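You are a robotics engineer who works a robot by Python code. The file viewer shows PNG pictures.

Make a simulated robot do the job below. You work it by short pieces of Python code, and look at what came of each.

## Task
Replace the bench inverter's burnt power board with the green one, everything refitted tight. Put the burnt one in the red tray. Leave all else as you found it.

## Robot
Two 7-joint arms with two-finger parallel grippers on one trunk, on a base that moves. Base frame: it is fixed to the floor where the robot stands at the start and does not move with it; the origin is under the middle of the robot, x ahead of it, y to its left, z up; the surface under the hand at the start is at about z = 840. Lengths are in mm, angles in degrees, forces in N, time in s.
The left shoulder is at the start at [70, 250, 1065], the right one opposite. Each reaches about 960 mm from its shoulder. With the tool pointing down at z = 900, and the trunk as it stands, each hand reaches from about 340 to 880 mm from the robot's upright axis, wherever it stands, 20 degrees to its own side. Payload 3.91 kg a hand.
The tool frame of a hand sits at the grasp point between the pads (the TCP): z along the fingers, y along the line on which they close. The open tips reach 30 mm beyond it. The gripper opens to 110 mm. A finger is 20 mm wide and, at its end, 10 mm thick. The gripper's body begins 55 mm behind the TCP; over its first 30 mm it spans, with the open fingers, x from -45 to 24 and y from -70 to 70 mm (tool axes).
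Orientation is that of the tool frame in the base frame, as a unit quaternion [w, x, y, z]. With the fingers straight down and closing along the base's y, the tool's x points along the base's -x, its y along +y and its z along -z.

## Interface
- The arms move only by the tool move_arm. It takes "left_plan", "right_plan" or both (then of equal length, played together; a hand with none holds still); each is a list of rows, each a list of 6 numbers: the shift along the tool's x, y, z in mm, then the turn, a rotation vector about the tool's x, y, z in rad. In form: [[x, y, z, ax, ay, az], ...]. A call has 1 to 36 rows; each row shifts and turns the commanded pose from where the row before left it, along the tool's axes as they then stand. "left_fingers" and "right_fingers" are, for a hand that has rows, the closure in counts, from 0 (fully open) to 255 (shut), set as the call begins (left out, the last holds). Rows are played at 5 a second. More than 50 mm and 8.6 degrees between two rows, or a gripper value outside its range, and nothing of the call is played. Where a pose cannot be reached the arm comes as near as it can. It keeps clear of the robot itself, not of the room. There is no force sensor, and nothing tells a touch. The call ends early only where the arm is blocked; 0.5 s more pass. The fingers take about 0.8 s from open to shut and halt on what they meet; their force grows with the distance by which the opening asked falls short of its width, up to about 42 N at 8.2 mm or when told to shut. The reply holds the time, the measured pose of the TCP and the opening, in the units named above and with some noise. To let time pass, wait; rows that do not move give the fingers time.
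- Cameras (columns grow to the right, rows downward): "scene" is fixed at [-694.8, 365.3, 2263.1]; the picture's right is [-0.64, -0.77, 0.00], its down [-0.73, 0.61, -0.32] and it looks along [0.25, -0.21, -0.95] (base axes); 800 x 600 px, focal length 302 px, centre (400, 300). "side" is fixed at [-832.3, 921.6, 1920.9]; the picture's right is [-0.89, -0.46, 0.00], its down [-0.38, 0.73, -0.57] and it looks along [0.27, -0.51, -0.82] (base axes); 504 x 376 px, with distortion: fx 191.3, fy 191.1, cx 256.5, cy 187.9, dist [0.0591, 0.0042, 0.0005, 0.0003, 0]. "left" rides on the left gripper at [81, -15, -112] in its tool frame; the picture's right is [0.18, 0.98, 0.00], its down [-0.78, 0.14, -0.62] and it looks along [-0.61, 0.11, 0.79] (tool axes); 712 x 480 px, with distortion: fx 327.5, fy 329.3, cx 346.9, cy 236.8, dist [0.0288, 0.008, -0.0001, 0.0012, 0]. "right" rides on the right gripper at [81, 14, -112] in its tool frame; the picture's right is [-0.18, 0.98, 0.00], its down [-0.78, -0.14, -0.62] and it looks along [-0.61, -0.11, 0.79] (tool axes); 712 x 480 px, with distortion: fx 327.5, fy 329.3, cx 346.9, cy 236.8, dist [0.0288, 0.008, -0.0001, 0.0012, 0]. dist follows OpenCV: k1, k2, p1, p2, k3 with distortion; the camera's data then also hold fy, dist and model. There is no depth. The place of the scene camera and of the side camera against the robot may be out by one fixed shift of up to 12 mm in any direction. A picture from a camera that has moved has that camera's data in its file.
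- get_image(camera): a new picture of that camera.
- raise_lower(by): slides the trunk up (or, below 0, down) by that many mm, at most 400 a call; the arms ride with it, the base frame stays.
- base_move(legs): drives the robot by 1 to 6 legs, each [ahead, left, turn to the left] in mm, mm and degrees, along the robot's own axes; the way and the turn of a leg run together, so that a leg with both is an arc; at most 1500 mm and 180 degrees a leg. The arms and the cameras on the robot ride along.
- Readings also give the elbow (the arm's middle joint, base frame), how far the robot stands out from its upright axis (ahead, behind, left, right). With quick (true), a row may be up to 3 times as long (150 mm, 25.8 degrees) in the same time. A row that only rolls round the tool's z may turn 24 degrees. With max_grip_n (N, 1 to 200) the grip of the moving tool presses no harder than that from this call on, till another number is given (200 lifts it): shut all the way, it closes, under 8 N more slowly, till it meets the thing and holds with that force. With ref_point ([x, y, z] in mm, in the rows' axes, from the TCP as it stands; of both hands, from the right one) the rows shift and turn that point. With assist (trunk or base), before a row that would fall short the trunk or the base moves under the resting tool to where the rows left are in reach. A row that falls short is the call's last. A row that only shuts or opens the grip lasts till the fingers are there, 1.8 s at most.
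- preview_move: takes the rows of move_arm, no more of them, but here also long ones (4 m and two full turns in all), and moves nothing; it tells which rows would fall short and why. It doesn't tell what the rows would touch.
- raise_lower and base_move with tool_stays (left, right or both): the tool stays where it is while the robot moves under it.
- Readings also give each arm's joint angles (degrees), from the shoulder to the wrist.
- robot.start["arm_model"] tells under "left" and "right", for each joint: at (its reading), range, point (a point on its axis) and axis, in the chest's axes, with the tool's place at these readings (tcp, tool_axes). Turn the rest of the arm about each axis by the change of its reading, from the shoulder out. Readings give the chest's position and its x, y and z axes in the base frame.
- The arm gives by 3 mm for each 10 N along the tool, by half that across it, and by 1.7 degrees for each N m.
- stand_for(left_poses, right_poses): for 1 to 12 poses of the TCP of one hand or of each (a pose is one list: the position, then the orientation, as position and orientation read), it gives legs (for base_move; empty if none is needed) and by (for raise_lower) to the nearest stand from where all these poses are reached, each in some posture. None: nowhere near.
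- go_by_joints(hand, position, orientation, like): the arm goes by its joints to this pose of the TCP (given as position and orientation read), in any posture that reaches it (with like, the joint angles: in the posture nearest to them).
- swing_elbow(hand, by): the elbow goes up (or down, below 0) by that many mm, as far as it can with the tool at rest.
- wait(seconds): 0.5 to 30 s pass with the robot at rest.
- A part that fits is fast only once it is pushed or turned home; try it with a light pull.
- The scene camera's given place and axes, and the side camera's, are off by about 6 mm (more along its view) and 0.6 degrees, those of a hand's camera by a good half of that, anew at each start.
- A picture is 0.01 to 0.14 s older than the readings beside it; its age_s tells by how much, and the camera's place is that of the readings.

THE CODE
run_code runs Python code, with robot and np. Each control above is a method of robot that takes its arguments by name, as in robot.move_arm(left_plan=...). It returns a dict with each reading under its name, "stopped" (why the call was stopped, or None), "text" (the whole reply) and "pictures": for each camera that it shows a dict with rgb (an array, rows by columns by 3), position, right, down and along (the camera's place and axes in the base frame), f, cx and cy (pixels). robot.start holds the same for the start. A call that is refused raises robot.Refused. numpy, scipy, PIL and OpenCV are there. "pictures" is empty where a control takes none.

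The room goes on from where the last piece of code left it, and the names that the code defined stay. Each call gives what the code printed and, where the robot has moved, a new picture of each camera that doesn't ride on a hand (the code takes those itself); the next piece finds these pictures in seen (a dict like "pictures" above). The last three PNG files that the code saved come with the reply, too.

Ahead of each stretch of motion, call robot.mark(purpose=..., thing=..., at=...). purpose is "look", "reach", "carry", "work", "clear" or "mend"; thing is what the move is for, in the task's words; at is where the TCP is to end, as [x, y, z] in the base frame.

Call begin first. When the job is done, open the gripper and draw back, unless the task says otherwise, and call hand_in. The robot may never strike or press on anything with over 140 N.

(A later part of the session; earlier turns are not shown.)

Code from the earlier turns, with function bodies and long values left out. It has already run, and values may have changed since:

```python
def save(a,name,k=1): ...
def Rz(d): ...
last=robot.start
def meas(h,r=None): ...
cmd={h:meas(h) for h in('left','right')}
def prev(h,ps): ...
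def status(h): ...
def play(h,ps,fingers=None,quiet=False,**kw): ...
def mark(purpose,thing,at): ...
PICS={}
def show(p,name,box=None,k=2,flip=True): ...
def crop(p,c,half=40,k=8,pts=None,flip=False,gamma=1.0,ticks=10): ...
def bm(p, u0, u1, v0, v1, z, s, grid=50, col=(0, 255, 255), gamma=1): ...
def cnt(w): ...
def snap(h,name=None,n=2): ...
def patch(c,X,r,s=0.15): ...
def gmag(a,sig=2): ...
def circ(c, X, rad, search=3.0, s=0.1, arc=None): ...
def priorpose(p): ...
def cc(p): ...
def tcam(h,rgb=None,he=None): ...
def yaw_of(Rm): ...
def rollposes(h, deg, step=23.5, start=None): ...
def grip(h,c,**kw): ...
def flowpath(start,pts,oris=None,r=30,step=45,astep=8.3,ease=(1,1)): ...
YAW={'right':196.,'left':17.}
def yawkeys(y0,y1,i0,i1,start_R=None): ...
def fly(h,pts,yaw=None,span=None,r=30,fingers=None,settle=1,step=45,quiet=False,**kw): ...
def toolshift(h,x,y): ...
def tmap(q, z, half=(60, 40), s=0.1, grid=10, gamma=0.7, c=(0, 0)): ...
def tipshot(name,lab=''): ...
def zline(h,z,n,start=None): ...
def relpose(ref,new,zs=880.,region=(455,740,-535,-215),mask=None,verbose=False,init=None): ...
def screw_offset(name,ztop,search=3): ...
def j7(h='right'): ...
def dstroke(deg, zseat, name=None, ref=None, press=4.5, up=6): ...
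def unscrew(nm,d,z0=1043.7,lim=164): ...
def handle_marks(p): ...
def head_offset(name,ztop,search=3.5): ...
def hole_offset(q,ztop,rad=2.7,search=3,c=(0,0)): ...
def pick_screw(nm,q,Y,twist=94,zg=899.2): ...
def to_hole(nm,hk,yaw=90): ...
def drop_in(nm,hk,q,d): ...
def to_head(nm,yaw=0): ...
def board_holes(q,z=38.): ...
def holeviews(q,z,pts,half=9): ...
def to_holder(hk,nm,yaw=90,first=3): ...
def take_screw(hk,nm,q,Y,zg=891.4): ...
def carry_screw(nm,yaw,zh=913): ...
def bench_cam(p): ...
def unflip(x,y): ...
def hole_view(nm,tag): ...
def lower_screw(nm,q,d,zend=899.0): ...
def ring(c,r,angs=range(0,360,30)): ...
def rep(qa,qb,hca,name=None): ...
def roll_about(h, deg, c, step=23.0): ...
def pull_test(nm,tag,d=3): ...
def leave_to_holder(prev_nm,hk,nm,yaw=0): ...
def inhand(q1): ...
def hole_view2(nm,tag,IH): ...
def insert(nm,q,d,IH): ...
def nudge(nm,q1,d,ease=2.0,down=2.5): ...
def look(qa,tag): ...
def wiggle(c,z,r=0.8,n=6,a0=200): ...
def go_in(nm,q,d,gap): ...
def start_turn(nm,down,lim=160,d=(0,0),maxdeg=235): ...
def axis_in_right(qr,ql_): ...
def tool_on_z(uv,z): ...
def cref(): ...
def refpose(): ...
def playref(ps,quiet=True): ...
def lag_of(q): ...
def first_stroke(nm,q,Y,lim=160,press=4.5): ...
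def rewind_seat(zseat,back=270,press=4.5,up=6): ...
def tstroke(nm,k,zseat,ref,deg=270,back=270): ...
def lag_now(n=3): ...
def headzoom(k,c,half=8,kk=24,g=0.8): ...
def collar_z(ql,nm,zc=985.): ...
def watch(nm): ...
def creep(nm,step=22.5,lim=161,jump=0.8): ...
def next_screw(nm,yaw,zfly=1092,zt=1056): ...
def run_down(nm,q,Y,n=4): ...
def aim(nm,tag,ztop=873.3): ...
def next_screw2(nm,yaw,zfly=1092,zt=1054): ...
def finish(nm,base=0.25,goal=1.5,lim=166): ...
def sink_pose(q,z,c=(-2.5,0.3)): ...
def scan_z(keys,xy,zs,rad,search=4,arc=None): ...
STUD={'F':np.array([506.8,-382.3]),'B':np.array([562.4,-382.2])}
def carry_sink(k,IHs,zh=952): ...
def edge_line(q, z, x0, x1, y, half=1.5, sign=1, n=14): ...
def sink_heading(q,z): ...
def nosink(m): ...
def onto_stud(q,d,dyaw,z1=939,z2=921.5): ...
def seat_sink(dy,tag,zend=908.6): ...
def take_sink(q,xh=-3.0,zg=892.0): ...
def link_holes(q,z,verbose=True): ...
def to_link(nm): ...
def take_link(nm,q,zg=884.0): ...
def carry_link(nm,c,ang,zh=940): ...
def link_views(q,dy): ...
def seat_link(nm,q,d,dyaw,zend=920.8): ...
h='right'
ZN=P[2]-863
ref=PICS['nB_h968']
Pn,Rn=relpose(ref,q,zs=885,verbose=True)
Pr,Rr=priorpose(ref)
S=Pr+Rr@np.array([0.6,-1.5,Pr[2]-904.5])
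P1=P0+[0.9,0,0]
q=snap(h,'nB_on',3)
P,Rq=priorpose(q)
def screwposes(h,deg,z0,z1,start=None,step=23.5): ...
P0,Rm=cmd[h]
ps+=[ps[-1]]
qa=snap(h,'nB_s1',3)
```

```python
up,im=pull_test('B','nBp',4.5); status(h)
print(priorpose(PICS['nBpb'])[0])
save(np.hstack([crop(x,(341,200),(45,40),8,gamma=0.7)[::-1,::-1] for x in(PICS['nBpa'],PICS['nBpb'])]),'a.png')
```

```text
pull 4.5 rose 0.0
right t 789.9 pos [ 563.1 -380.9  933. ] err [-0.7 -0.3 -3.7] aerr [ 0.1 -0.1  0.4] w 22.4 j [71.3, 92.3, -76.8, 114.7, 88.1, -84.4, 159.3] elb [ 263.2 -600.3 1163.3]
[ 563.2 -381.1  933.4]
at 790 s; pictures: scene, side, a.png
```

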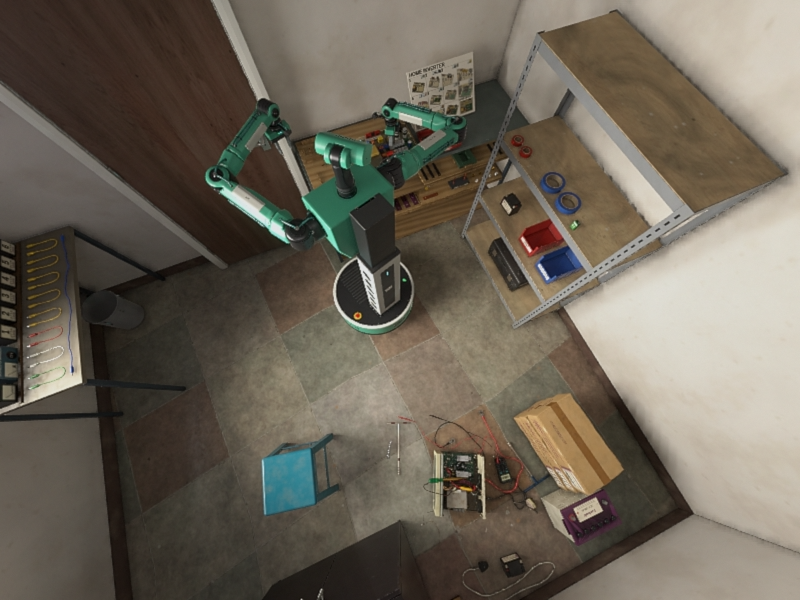

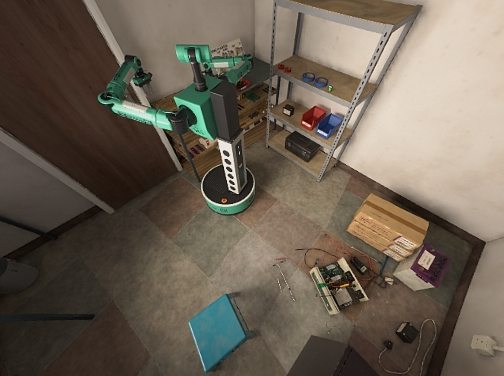

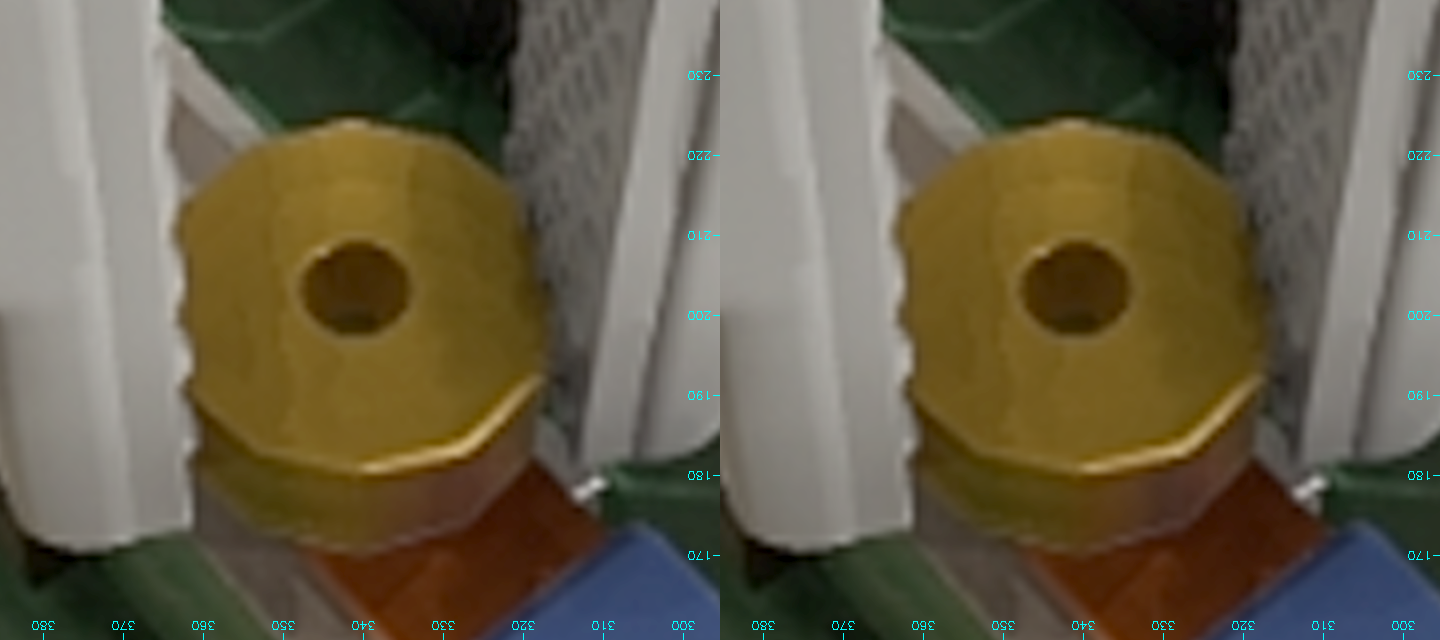

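```python
def nutrewind(deg,zg,open_w=34):
    P,Rm=cmd[h]; P1=np.array([P[0],P[1],zg])
    play(h,[(P1,Rm)]*2+rollposes(h,deg,start=(P1,Rm)),fingers=cnt(open_w),quiet=True); YAW[h]+=deg
    grip(h,255,quiet=True)
def nutturn(deg,tag,step=23.5):
    ps=rollposes(h,-deg,step); play(h,ps,quiet=True); YAW[h]-=deg
    q=snap(h,tag,3); P=priorpose(q)[0]
    X,r=circ(tcam('right',q['rgb']),[0,0,21],12.3,3)
    print(tag,'yaw',YAW[h],'P',P,'lag',round(lag_of(q),2),'w',q['w'],'nut',X[:2],round(r,2),'j7',last['right_joint angles'][6])
    return q
for i in(2,3):
    nutrewind(320,931.2); print('grip w',last['right_gripper_width'],meas(h)[0])
    q=nutturn(320,'nB_s%d'%i)
    if lag_of(q)>0.7: break
save(np.hstack([crop(x,(341,200),(45,40),8,gamma=0.7)[::-1,::-1] for x in(PICS['nB_s2'],q)]),'a.png')
```

```text
grip w 22.8 [ 563.  -381.4  932.1]
nB_s2 yaw -120 P [ 563.5 -381.9  931. ] lag -0.08 w 22.4 nut [ 0.1 -0.3] 12.32 j7 159.7
grip w 22.9 [ 563.1 -381.1  931.9]
nB_s3 yaw -120 P [ 563.3 -381.3  930.9] lag -0.1 w 22.0 nut [ 0.5 -0.1] 12.27 j7 159.8
at 805 s; pictures: scene, side, a.png
```

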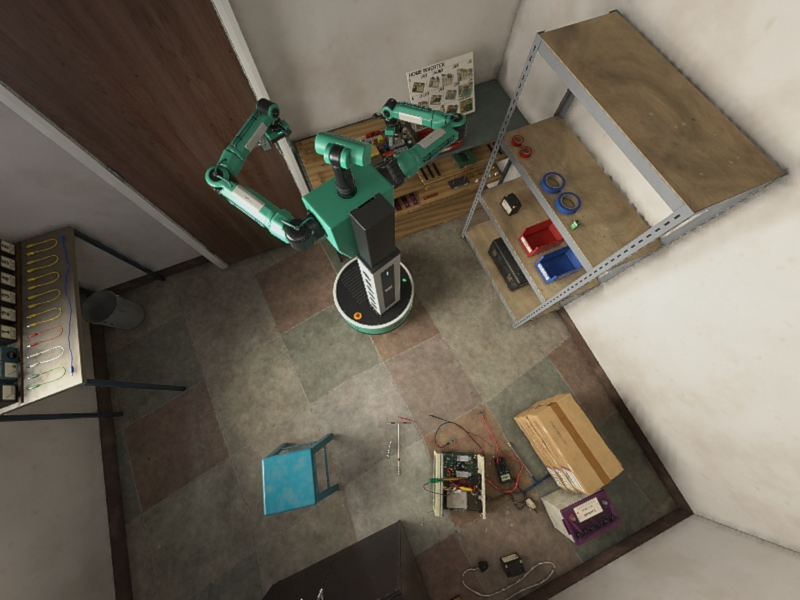

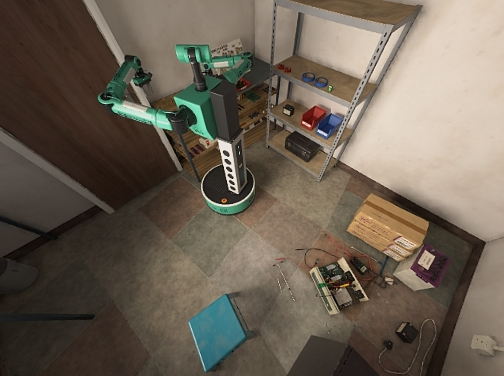

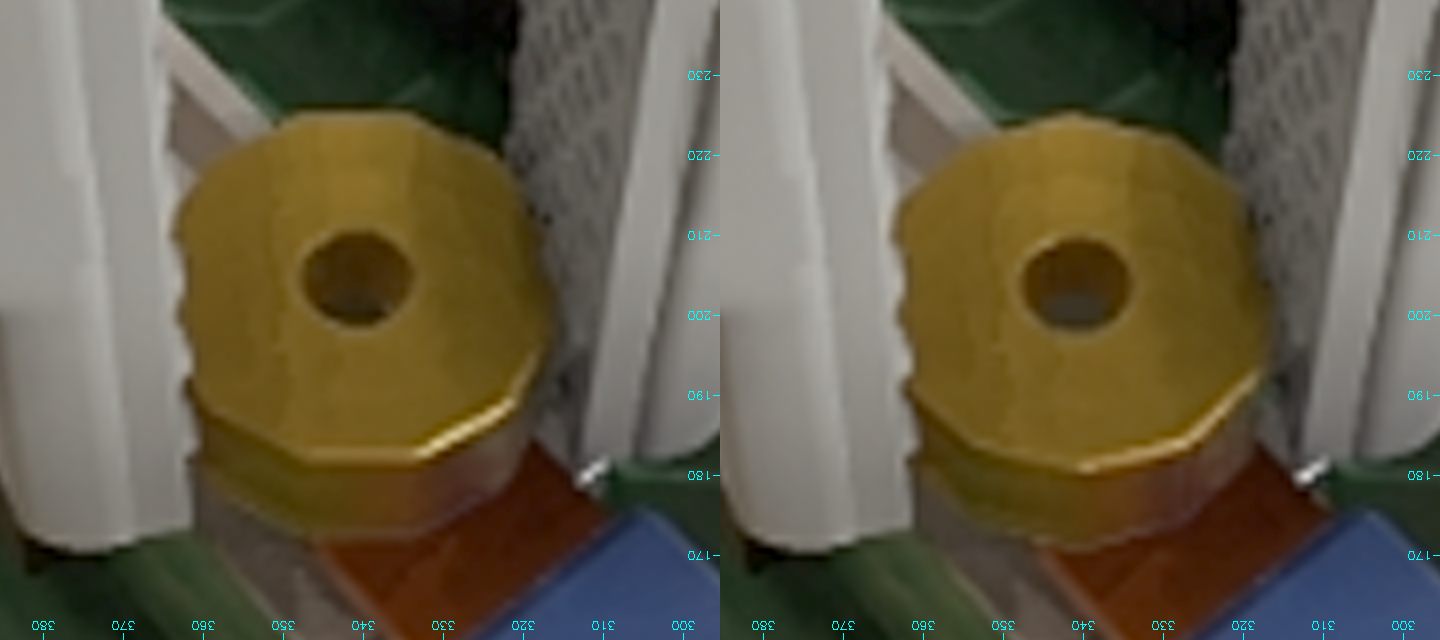

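```python
nutrewind(320,931.0); print('grip w',last['right_gripper_width'],meas(h)[0])
q=nutturn(320,'nB_s4')
save(np.hstack([crop(x,(341,200),(45,40),8,gamma=0.7)[::-1,::-1] for x in(PICS['nf1'],q)]),'a.png')
print(priorpose(PICS['nf1'])[0],circ(tcam('right',PICS['nf1']['rgb']),[0,0,21],12.3,3))
for k in('nf2','nf3','nf4','nf6','nf7','nf8'): print(k,round(lag_of(PICS[k])+yaw_of(cmd['right'][1])-yaw_of(PICS[k]['cmd'][1]),2))
```

```text
grip w 22.9 [ 563.9 -381.   931.6]
nB_s4 yaw -120 P [ 563.9 -382.   930.7] lag -0.18 w 22.2 nut [ 0.6 -0.1] 12.25 j7 159.7
[ 506.9 -383.3  930.5] (array([ 1.1,  0.1, 21. ]), np.float64(12.223674444502251))
nf2 0.18
nf3 -359.98
nf4 0.13
nf6 0.25
nf7 0.3
nf8 -0.23
at 813 s; pictures: scene, side, a.png
```

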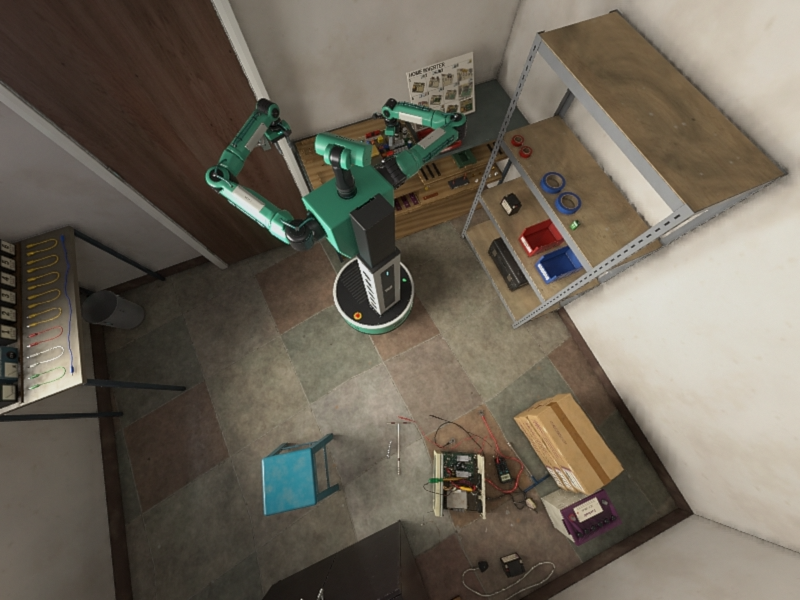

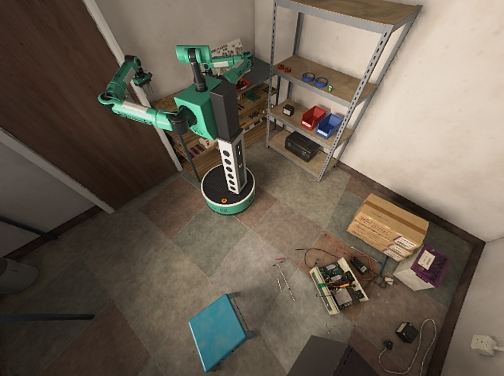

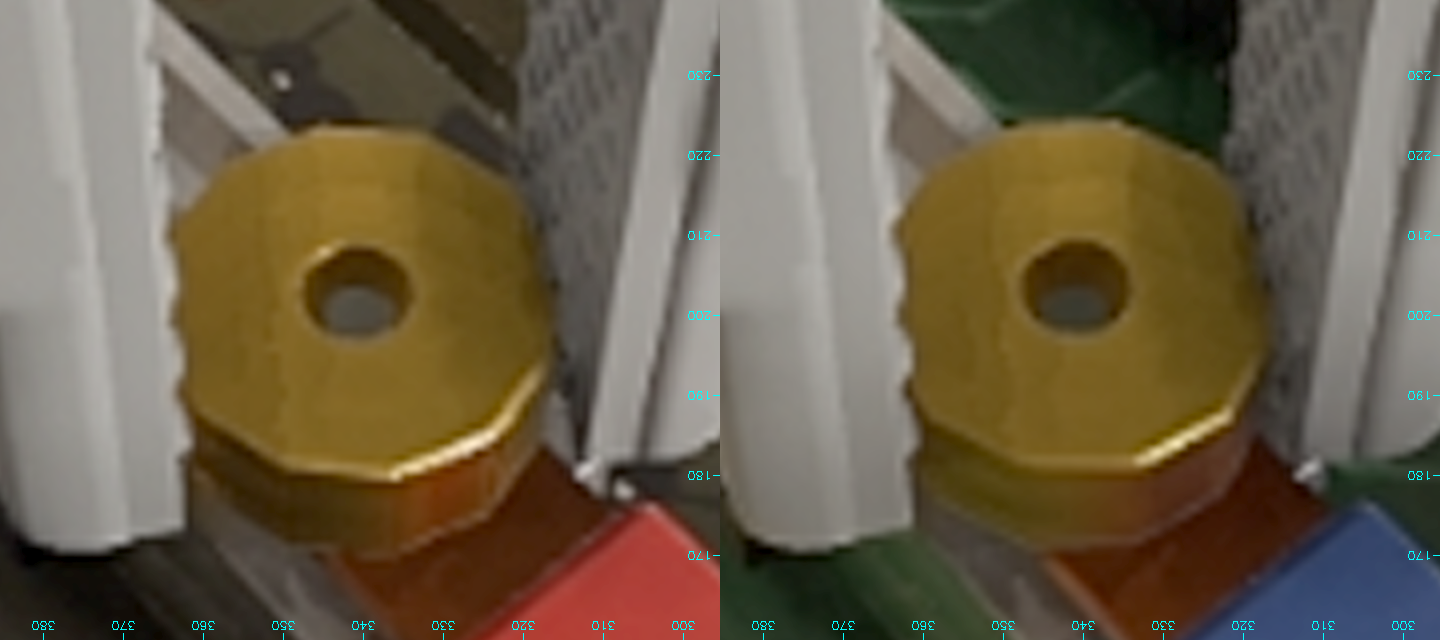

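```python
from scipy.ndimage import map_coordinates
from scipy.optimize import minimize
def nutphase(q,z=21.5):
    c=tcam('right',q['rgb']); X,r=circ(c,[0,0,z],12.3,3); s=0.1; rr=15
    g=gmag(patch(c,X,rr,s),2.0); c0=rr/s; cap=np.percentile(g,96)
    ang=np.radians(np.r_[np.arange(-62,63,1.),np.arange(118,243,1.)])
    def sc(p):
        dx,dy,R,ph=p; a=(ang-np.radians(ph))%(np.pi/6)-np.pi/12
        rad=R*np.cos(np.pi/12)/np.cos(a)
        return np.minimum(map_coordinates(g,[c0-(dx+rad*np.cos(ang))/s,c0-(dy+rad*np.sin(ang))/s],order=1),cap).mean()
    best=None
    for ph in np.arange(0,30,5.):
        o=minimize(lambda p:-sc(p),[0,0,r+0.25,ph],method='Nelder-Mead',options=dict(initial_simplex=np.array([0,0,r+.25,ph])+np.r_[np.zeros((1,4)),np.diag([.15,.15,.15,3])],xatol=0.02,fatol=1e-6))
        if best is None or o.fun<best.fun: best=o
    return round(best.x[3]%30,1)   # angle of a vertex, from tool x toward tool y
for k in('nB_pre','nB_grip','nB_h968','nB_h941','nB_on','nB_s1','nB_s2','nB_s3','nB_s4','nf1','nf2','nf3','nf4'): print(k,nutphase(PICS[k]),PICS[k]['w'])
```

```text
nB_pre 14.4 36.9
nB_grip 13.9 22.8
nB_h968 13.0 22.8
nB_h941 13.7 22.8
nB_on 11.7 22.3
nB_s1 8.2 22.4
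nB_s2 23.8 22.4
nB_s3 8.4 22.0
nB_s4 24.5 22.2
nf1 1.3 23.0
nf2 7.3 22.1
nf3 5.5 22.1
nf4 7.0 22.1
at 813 s; pictures: none, as the robot has not moved
```

```python
nutrewind(320,931.0)
q=snap(h,'nB_g5',3); print('grip',q['w'],priorpose(q)[0],'lag',round(lag_of(q),2),'phase',nutphase(q))
for i,d in enumerate((70,47,47,47,47,47)):
    q=nutturn(d,'nB_t%d'%i); print('   phase',nutphase(q))
    if lag_of(q)>0.45: break
save(np.hstack([crop(x,(341,200),(45,40),8,gamma=0.7)[::-1,::-1] for x in(PICS['nB_g5'],q)]),'a.png')
```

```text
grip 22.7 [ 563.  -381.4  931. ] lag -0.11 phase 11.8
nB_t0 yaw 130 P [ 563.4 -382.3  931. ] lag -0.12 w 22.2 nut [0.5 0. ] 11.78 j7 -90.2
   phase 9.6
nB_t1 yaw 83 P [ 562.5 -381.7  931. ] lag 0.07 w 22.2 nut [0.7 0.3] 12.08 j7 -43.4
   phase 10.1
nB_t2 yaw 36 P [ 562.5 -382.5  930.6] lag 0.03 w 22.2 nut [0.7 0.5] 12.09 j7 3.8
   phase 8.6
nB_t3 yaw -11 P [ 562.5 -381.8  930.3] lag 0.13 w 22.2 nut [0.7 0.3] 12.16 j7 50.7
   phase 8.3
nB_t4 yaw -58 P [ 562.9 -381.5  930.8] lag 0.81 w 22.2 nut [1.1 0.6] 12.13 j7 97.0
   phase 7.4
at 823 s; pictures: scene, side, a.png
```

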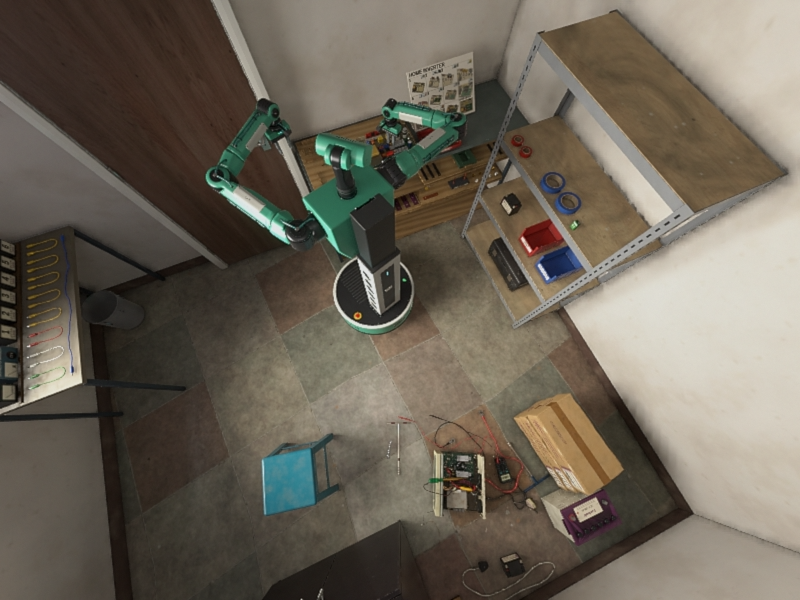

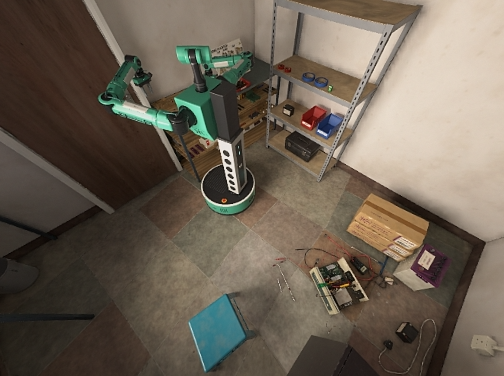

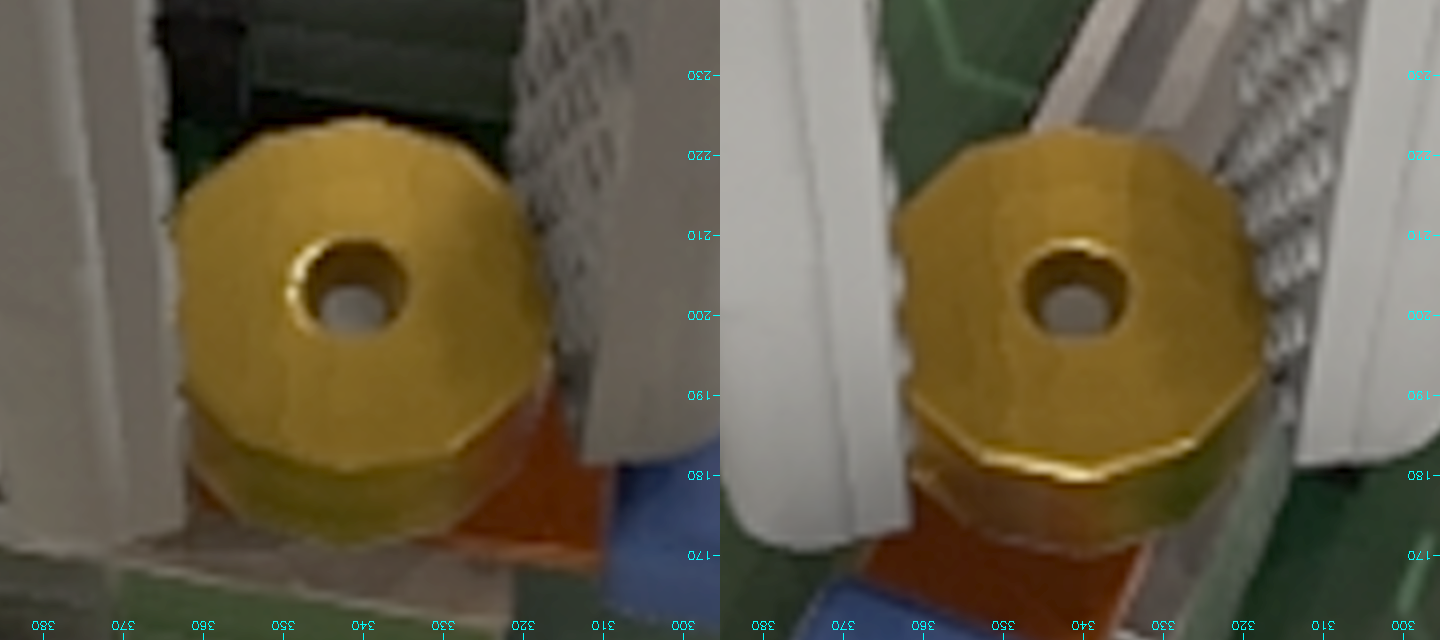

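```python
ph0=7.4
for i,d in enumerate((15,15,15,15)):
    q=nutturn(d,'nB_u%d'%i); ph=nutphase(q); print('   phase',ph)
    if lag_of(q)>1.35 or abs((ph-ph0+15)%30-15)>5: break
save(np.hstack([crop(x,(341,200),(45,40),8,gamma=0.7)[::-1,::-1] for x in(PICS['nB_t4'],q)]),'a.png')
```

```text
nB_u0 yaw -73 P [ 562.9 -382.1  931.6] lag 0.7 w 22.2 nut [1.1 0.2] 12.09 j7 112.0
   phase 5.8
nB_u1 yaw -88 P [ 562.9 -381.6  931.4] lag 1.06 w 22.3 nut [0.9 0.2] 12.08 j7 126.6
   phase 3.9
nB_u2 yaw -103 P [ 563.2 -381.4  931.4] lag 0.86 w 23.6 nut [1.1 0.1] 11.96 j7 141.9
   phase 20.8
at 825 s; pictures: scene, side, a.png
```

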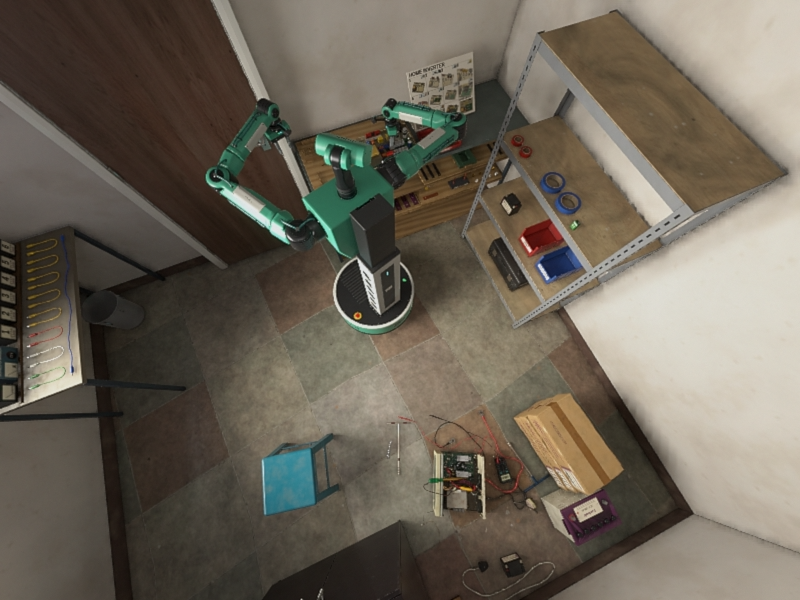

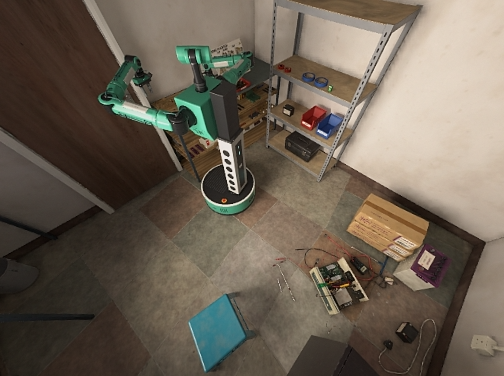

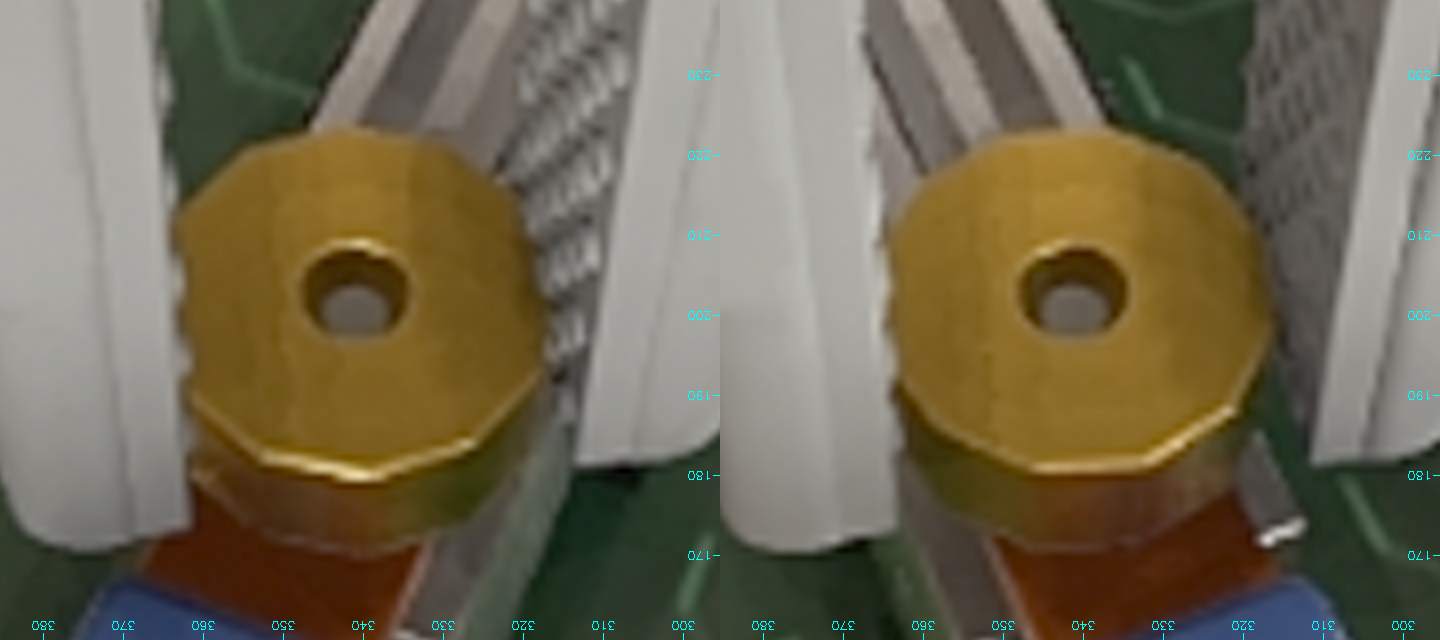

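```python
def nutphase_at(c,X0):
    X,r=circ(c,X0,12.3,3); s=0.1; rr=15
    g=gmag(patch(c,X,rr,s),2.0); c0=rr/s; cap=np.percentile(g,96)
    ang=np.radians(np.arange(0,360,1.))
    def sc(p):
        dx,dy,R,ph=p; a=(ang-np.radians(ph))%(np.pi/6)-np.pi/12
        rad=R*np.cos(np.pi/12)/np.cos(a)
        return np.minimum(map_coordinates(g,[c0-(dx+rad*np.cos(ang))/s,c0-(dy+rad*np.sin(ang))/s],order=1),cap).mean()
    best=None
    for ph in np.arange(0,30,5.):
        o=minimize(lambda p:-sc(p),[0,0,r+0.25,ph],method='Nelder-Mead',options=dict(initial_simplex=np.array([0,0,r+.25,ph])+np.r_[np.zeros((1,4)),np.diag([.15,.15,.15,3])],xatol=0.02,fatol=1e-6))
        if best is None or o.fun<best.fun: best=o
    return X,round(best.x[3]%30,1)
for k in('nB_hover','nB_pre'):
    c=cc(PICS[k]); print(k,nutphase_at(c,[573,-160,863]),nutphase_at(c,[572.6,-105.2,863]))
save(bm(cc(PICS['nB_hover']),550,620,-190,-70,863,0.1,10,gamma=0.7),'a.png')
```

```text
nB_hover (array([ 572.4, -159.9,  863. ]), np.float64(23.7)) (array([ 571.9, -105.4,  863. ]), np.float64(24.2))
nB_pre (array([ 571.6, -159.7,  863. ]), np.float64(23.7)) (array([ 570.7, -105.2,  863. ]), np.float64(23.6))
at 825 s; pictures: a.png
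```

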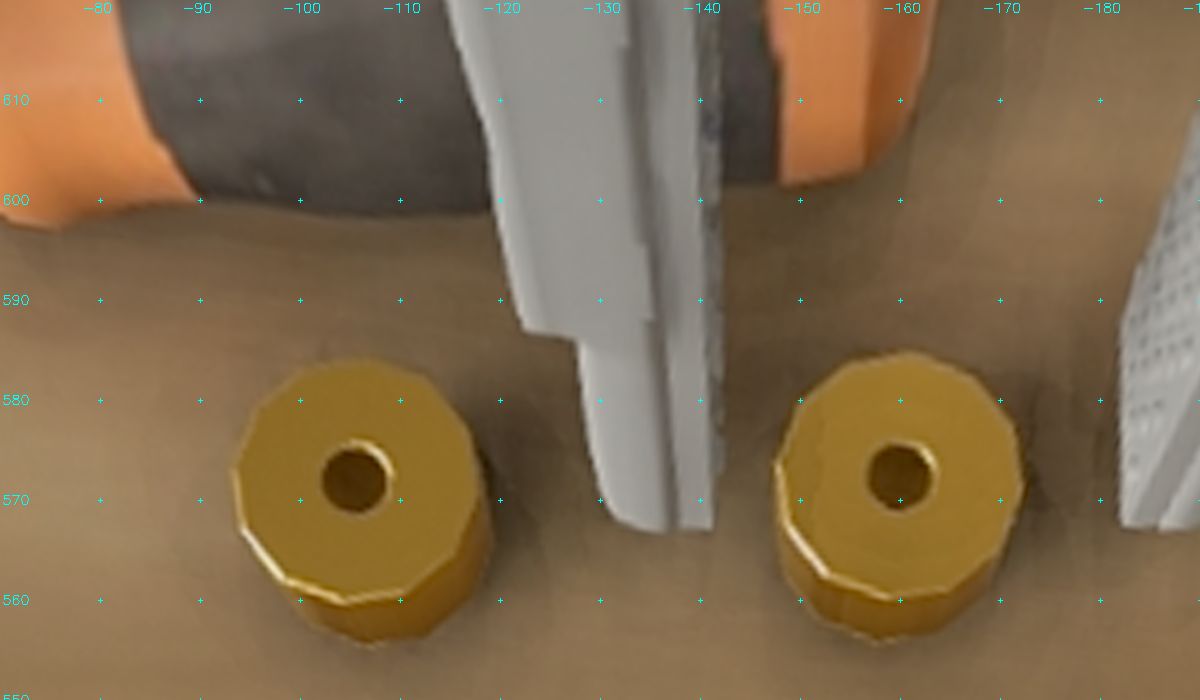

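```python
mark('clear','brass thumb nut (rear)',(563.8,-380.6,985))
P0,Rm=cmd[h]
play(h,[(P0,Rm)]*2+zline(h,946,2),fingers=cnt(37),quiet=True)
q=snap(h,'nB_done',3); show(q,'b.png',box=(150,60,560,330),k=3)
mark('reach','brass thumb nut (front)',(572.6,-105.1,885))
pts=[(P0[0],P0[1],990),(572.6,-105.1,990),(572.6,-105.1,885)]
ps=flowpath(cmd[h],pts,yawkeys(YAW[h],9,0.5,2.3),30,45); print(len(ps)); r=prev(h,ps)
if 'every row' in r['text']:
    fly(h,pts,yaw=9,span=(0.5,2.3),r=30)
    q=snap(h,'nF_pre',3); P,Rq=priorpose(q)
    print(P,circ(tcam('right',q['rgb']),[0,0,P[2]-863],12.3,3),nutphase(q))
    save(tmap(q,P[2]-863,(25,25),0.06,5),'a.png')
```

```text
18
every row is in reach
right t 831.0 pos [ 571.1 -105.2  885.3] err [-1.5 -0.1  0.3] aerr [0.  0.  0.1] w 37.8 j [61.8, 54.5, -68.5, 114.8, 74.5, -94.7, 64.4] elb [ 442.1 -455.2 1054.2]
[ 571.4 -105.5  885.4] (array([-1.7,  0.3, 22.4]), np.float64(12.278315492097256)) 15.5
at 831 s; pictures: scene, side, b.png, a.png
```

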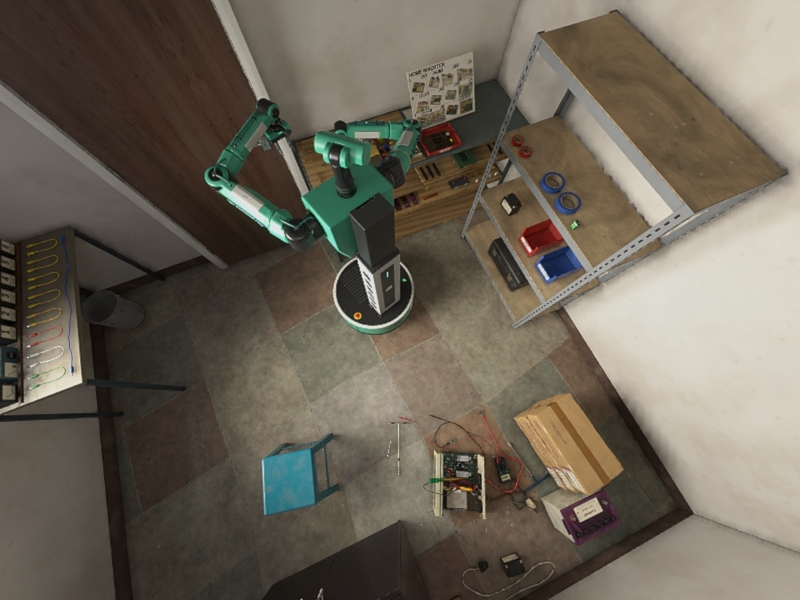

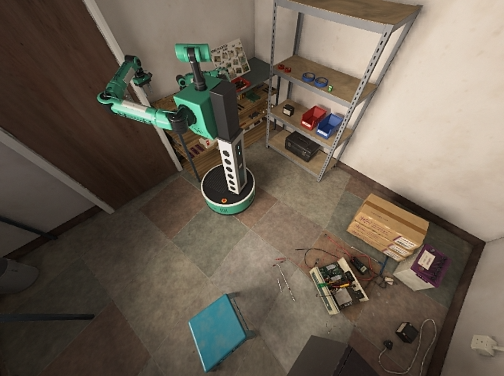

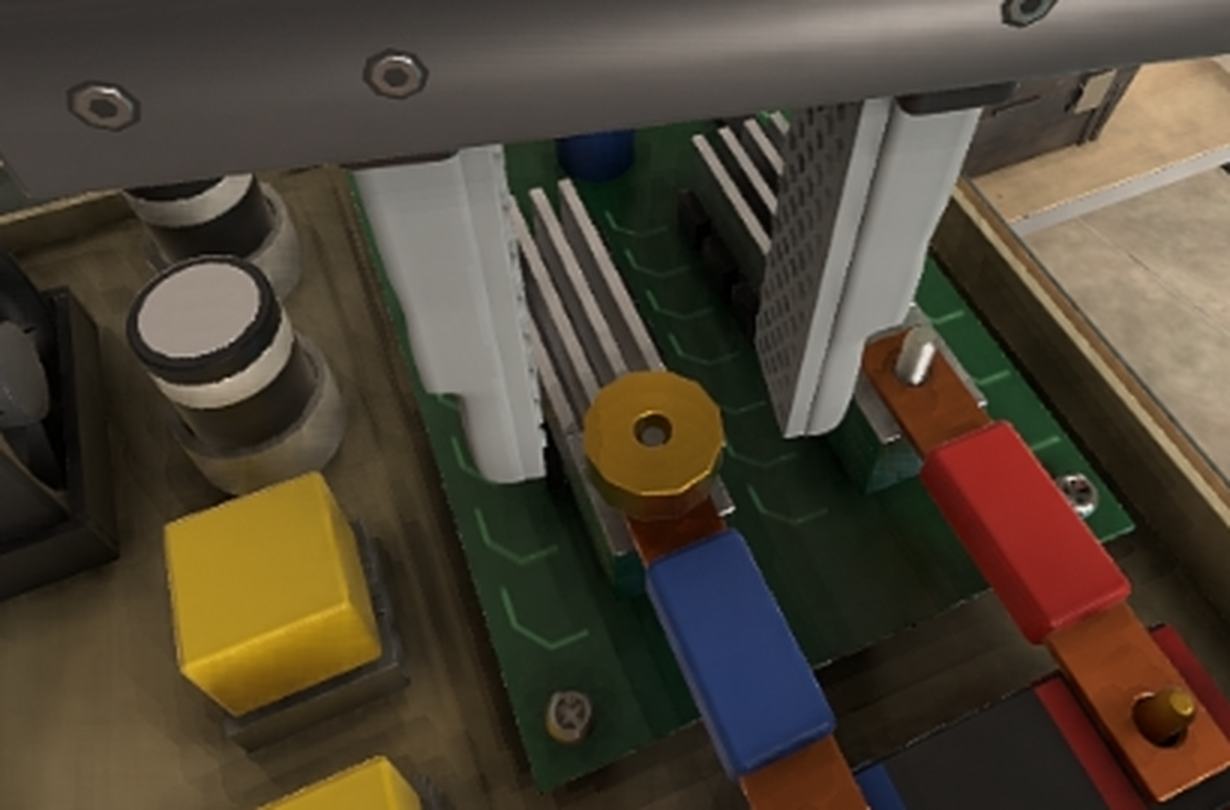

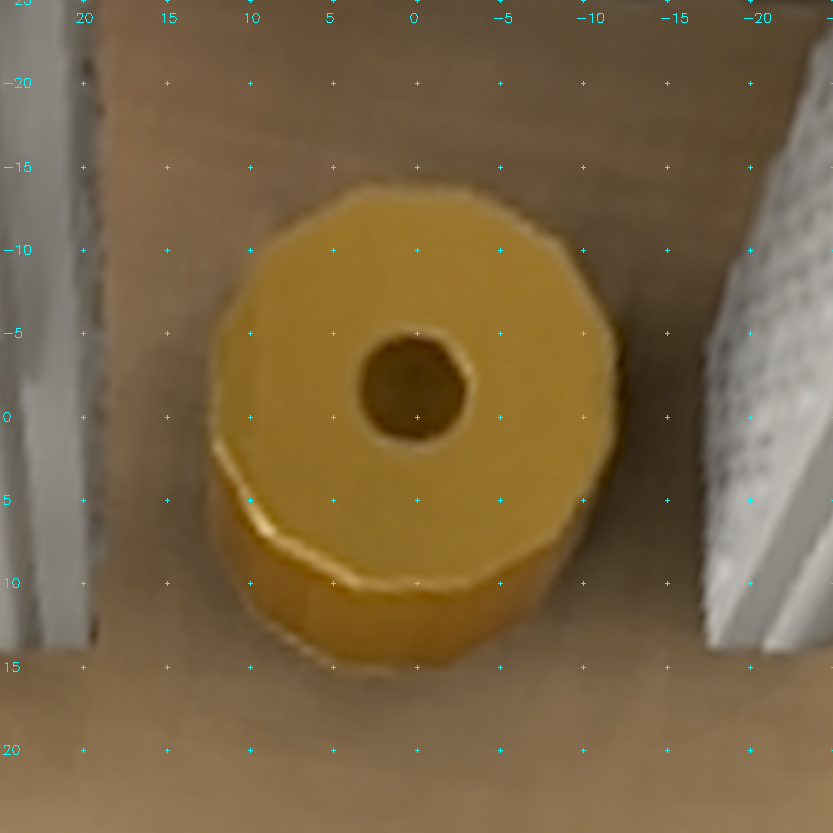

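```python
P1=toolshift(h,-1.8,0.2); Rm=cmd[h][1]
play(h,[(P1,Rm)],quiet=True)
grip(h,255)
q=snap(h,'nF_grip',3); P,Rq=priorpose(q); ZN=P[2]-863
print(ZN,circ(tcam('right',q['rgb']),[0,0,ZN],12.3,3),nutphase(q))
mark('carry','brass thumb nut (front)',(506.8,-382.3,934))
P0=cmd[h][0]
pts=[(P0[0],P0[1],990),(507.3,-380.9,990),(507.3,-380.9,968)]
ps=flowpath(cmd[h],pts,yawkeys(9,195,0.7,2.6),30,45); print(len(ps))
r=prev(h,ps)
```

```text
right t 832.1 pos [ 573.9 -105.1  885.1] err [-0.4 -0.5  0.1] aerr [ 0.  -0.1  0.1] w 22.7 j [61.9, 54.4, -68.6, 114.5, 74.3, -94.7, 64.3] elb [ 444.7 -452.8 1051.5]
21.574923014538854 (array([ 0.1,  0.2, 21.6]), np.float64(12.248808843375386)) 13.7
26
every row is in reach
at 832 s; pictures: scene, side
```

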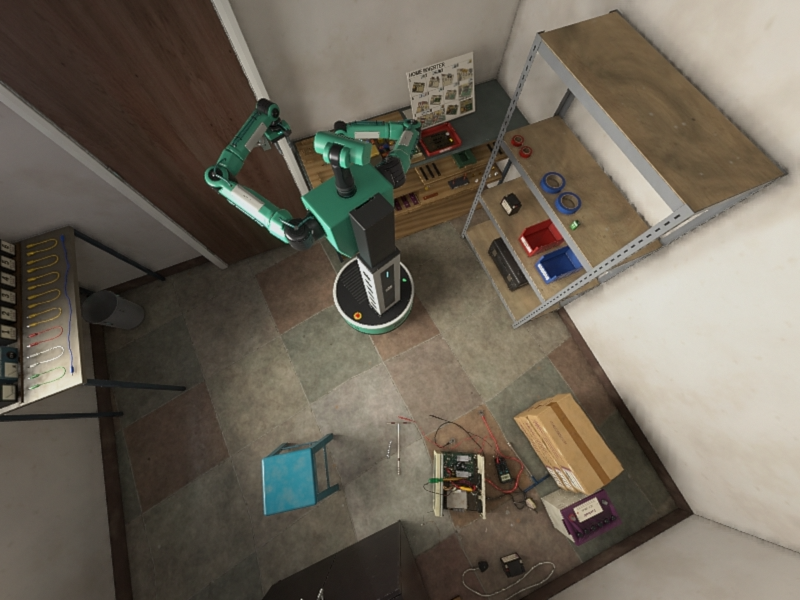

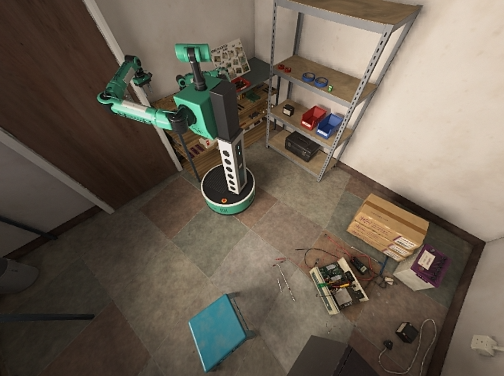

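```python
ZN=22.1
fly(h,pts,yaw=195,span=(0.7,2.6),r=30)
q=snap(h,'nF_h968',3); P,Rm=priorpose(q); print(P)
print(circ(tcam('right',q['rgb']),[0,0,ZN],12.3,3))
print('stud expected',Rm.T@(np.r_[STUD['F'],904.5]-P))
show(q,'a.png',k=2)
save(tmap(q,P[2]-904.5,(25,25),0.06,5),'b.png')
```

```text
right t 837.7 pos [ 507.1 -382.9  968. ] err [-0.2 -2.   0. ] aerr [ 0.1 -0.3  0.2] w 22.7 j [63.3, 100.5, -67.0, 124.2, 91.7, -84.2, -153.5] elb [ 212.2 -609.7 1195.9]
[ 506.3 -382.6  967.7]
(array([-0.1, -0. , 22.1]), np.float64(12.117872525152361))
stud expected [ 0.2 -0.1 63.2]
at 838 s; pictures: scene, side, a.png, b.png
```

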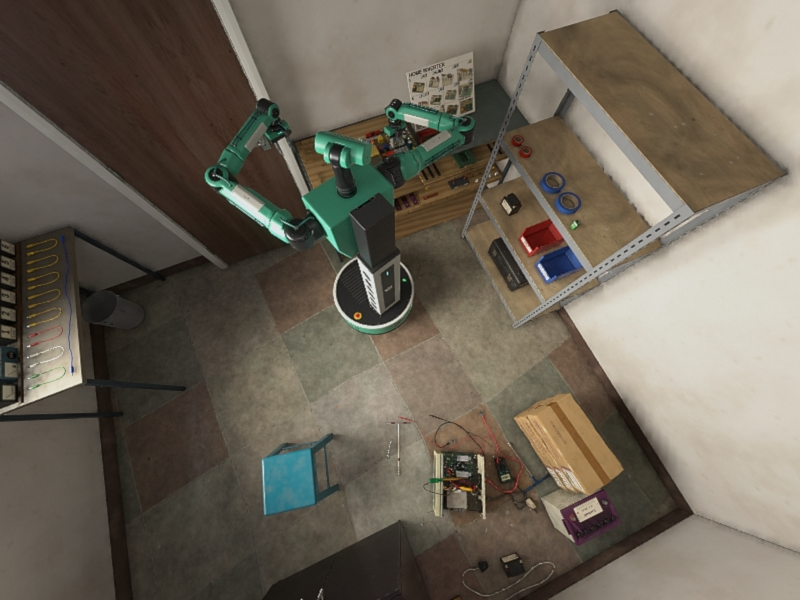

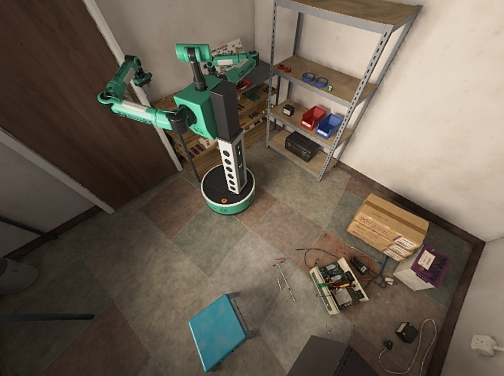

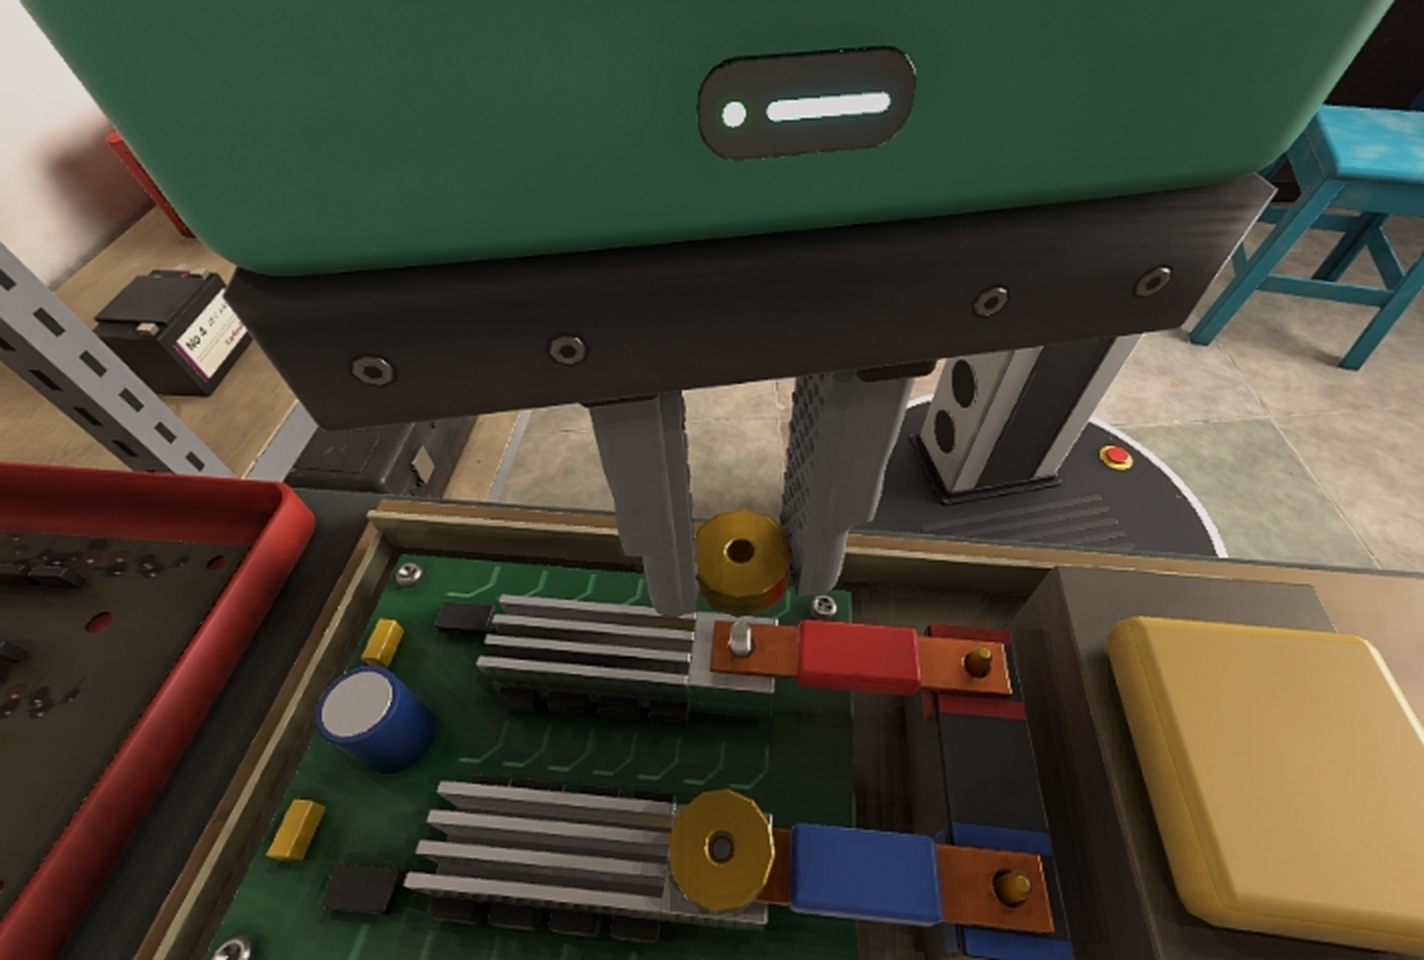

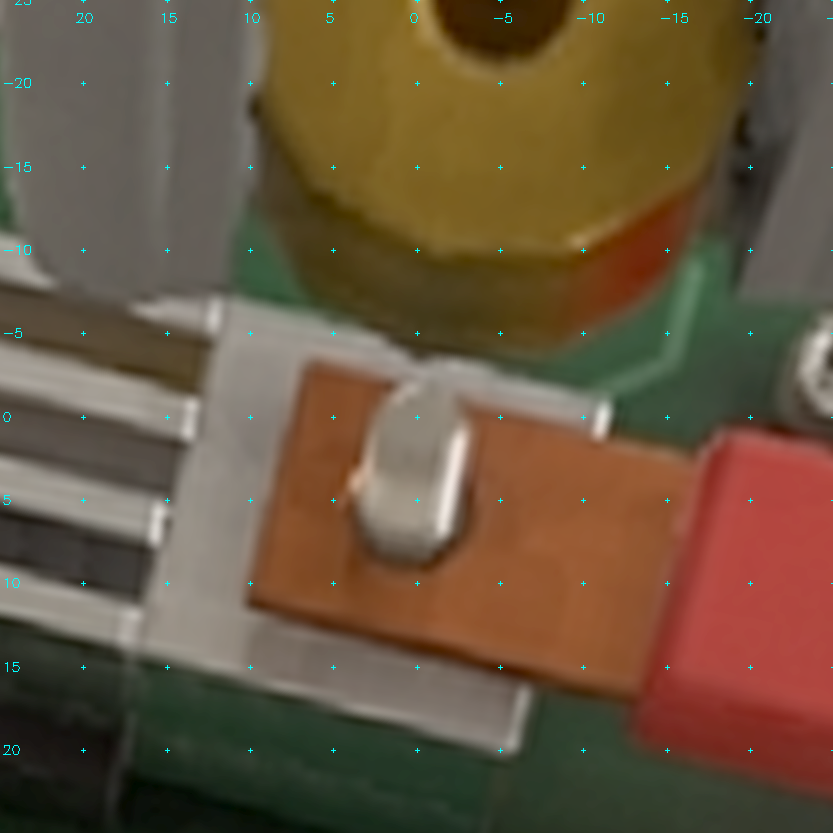

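```python
ref=PICS['nF_h968']; Pr,Rr=priorpose(ref)
S=Pr+Rr@np.array([-0.5,-0.4,Pr[2]-904.5])
NB=circ(cc(ref),[562.6,-382,908.5],12.3,3); print('stud',S,'nutB',NB)
P1=toolshift(h,0.1,-0.3); P0,Rm=cmd[h]
ps=[(np.array([P1[0],P1[1],z]),Rm) for z in(957,947,942,940.5,940.5)]
play(h,ps)
q=snap(h,'nF_h941',3); P,Rq=priorpose(q); print(P)
NB2=circ(cc(q),[562.6,-382,908.5],12.3,3); print('nutB',NB2)
S2=S+NB2[0]-NB[0]; print('stud',S2,'tool',Rq.T@(S2-P),'nut',circ(tcam('right',q['rgb']),[0,0,ZN],12.3,3))
save(np.hstack([bm(cc(x),485,585,-430,-310,894,0.15,10,gamma=0.7) for x in(ref,q)]),'b.png')
```

```text
stud [ 506.1 -382.2  904.5] nutB (array([ 563.1, -381.9,  908.5]), np.float64(12.357137779200748))
right t 838.8 pos [ 506.6 -381.7  940.3] err [-0.7 -1.1 -0.2] aerr [ 0.1 -0.2 -0.1] w 22.7 j [61.0, 100.0, -69.5, 124.0, 89.2, -80.1, -152.9] elb [ 219.1 -607.8 1192.1]
[ 506.4 -381.9  940.7]
nutB (array([ 563.1, -382. ,  908.5]), np.float64(12.25982506517241))
stud [ 506.1 -382.3  904.5] tool [-0.6  0.3 36.2] nut (array([-0.2, -0.1, 22.1]), np.float64(12.243446914043071))
at 839 s; pictures: scene, side, b.png
```

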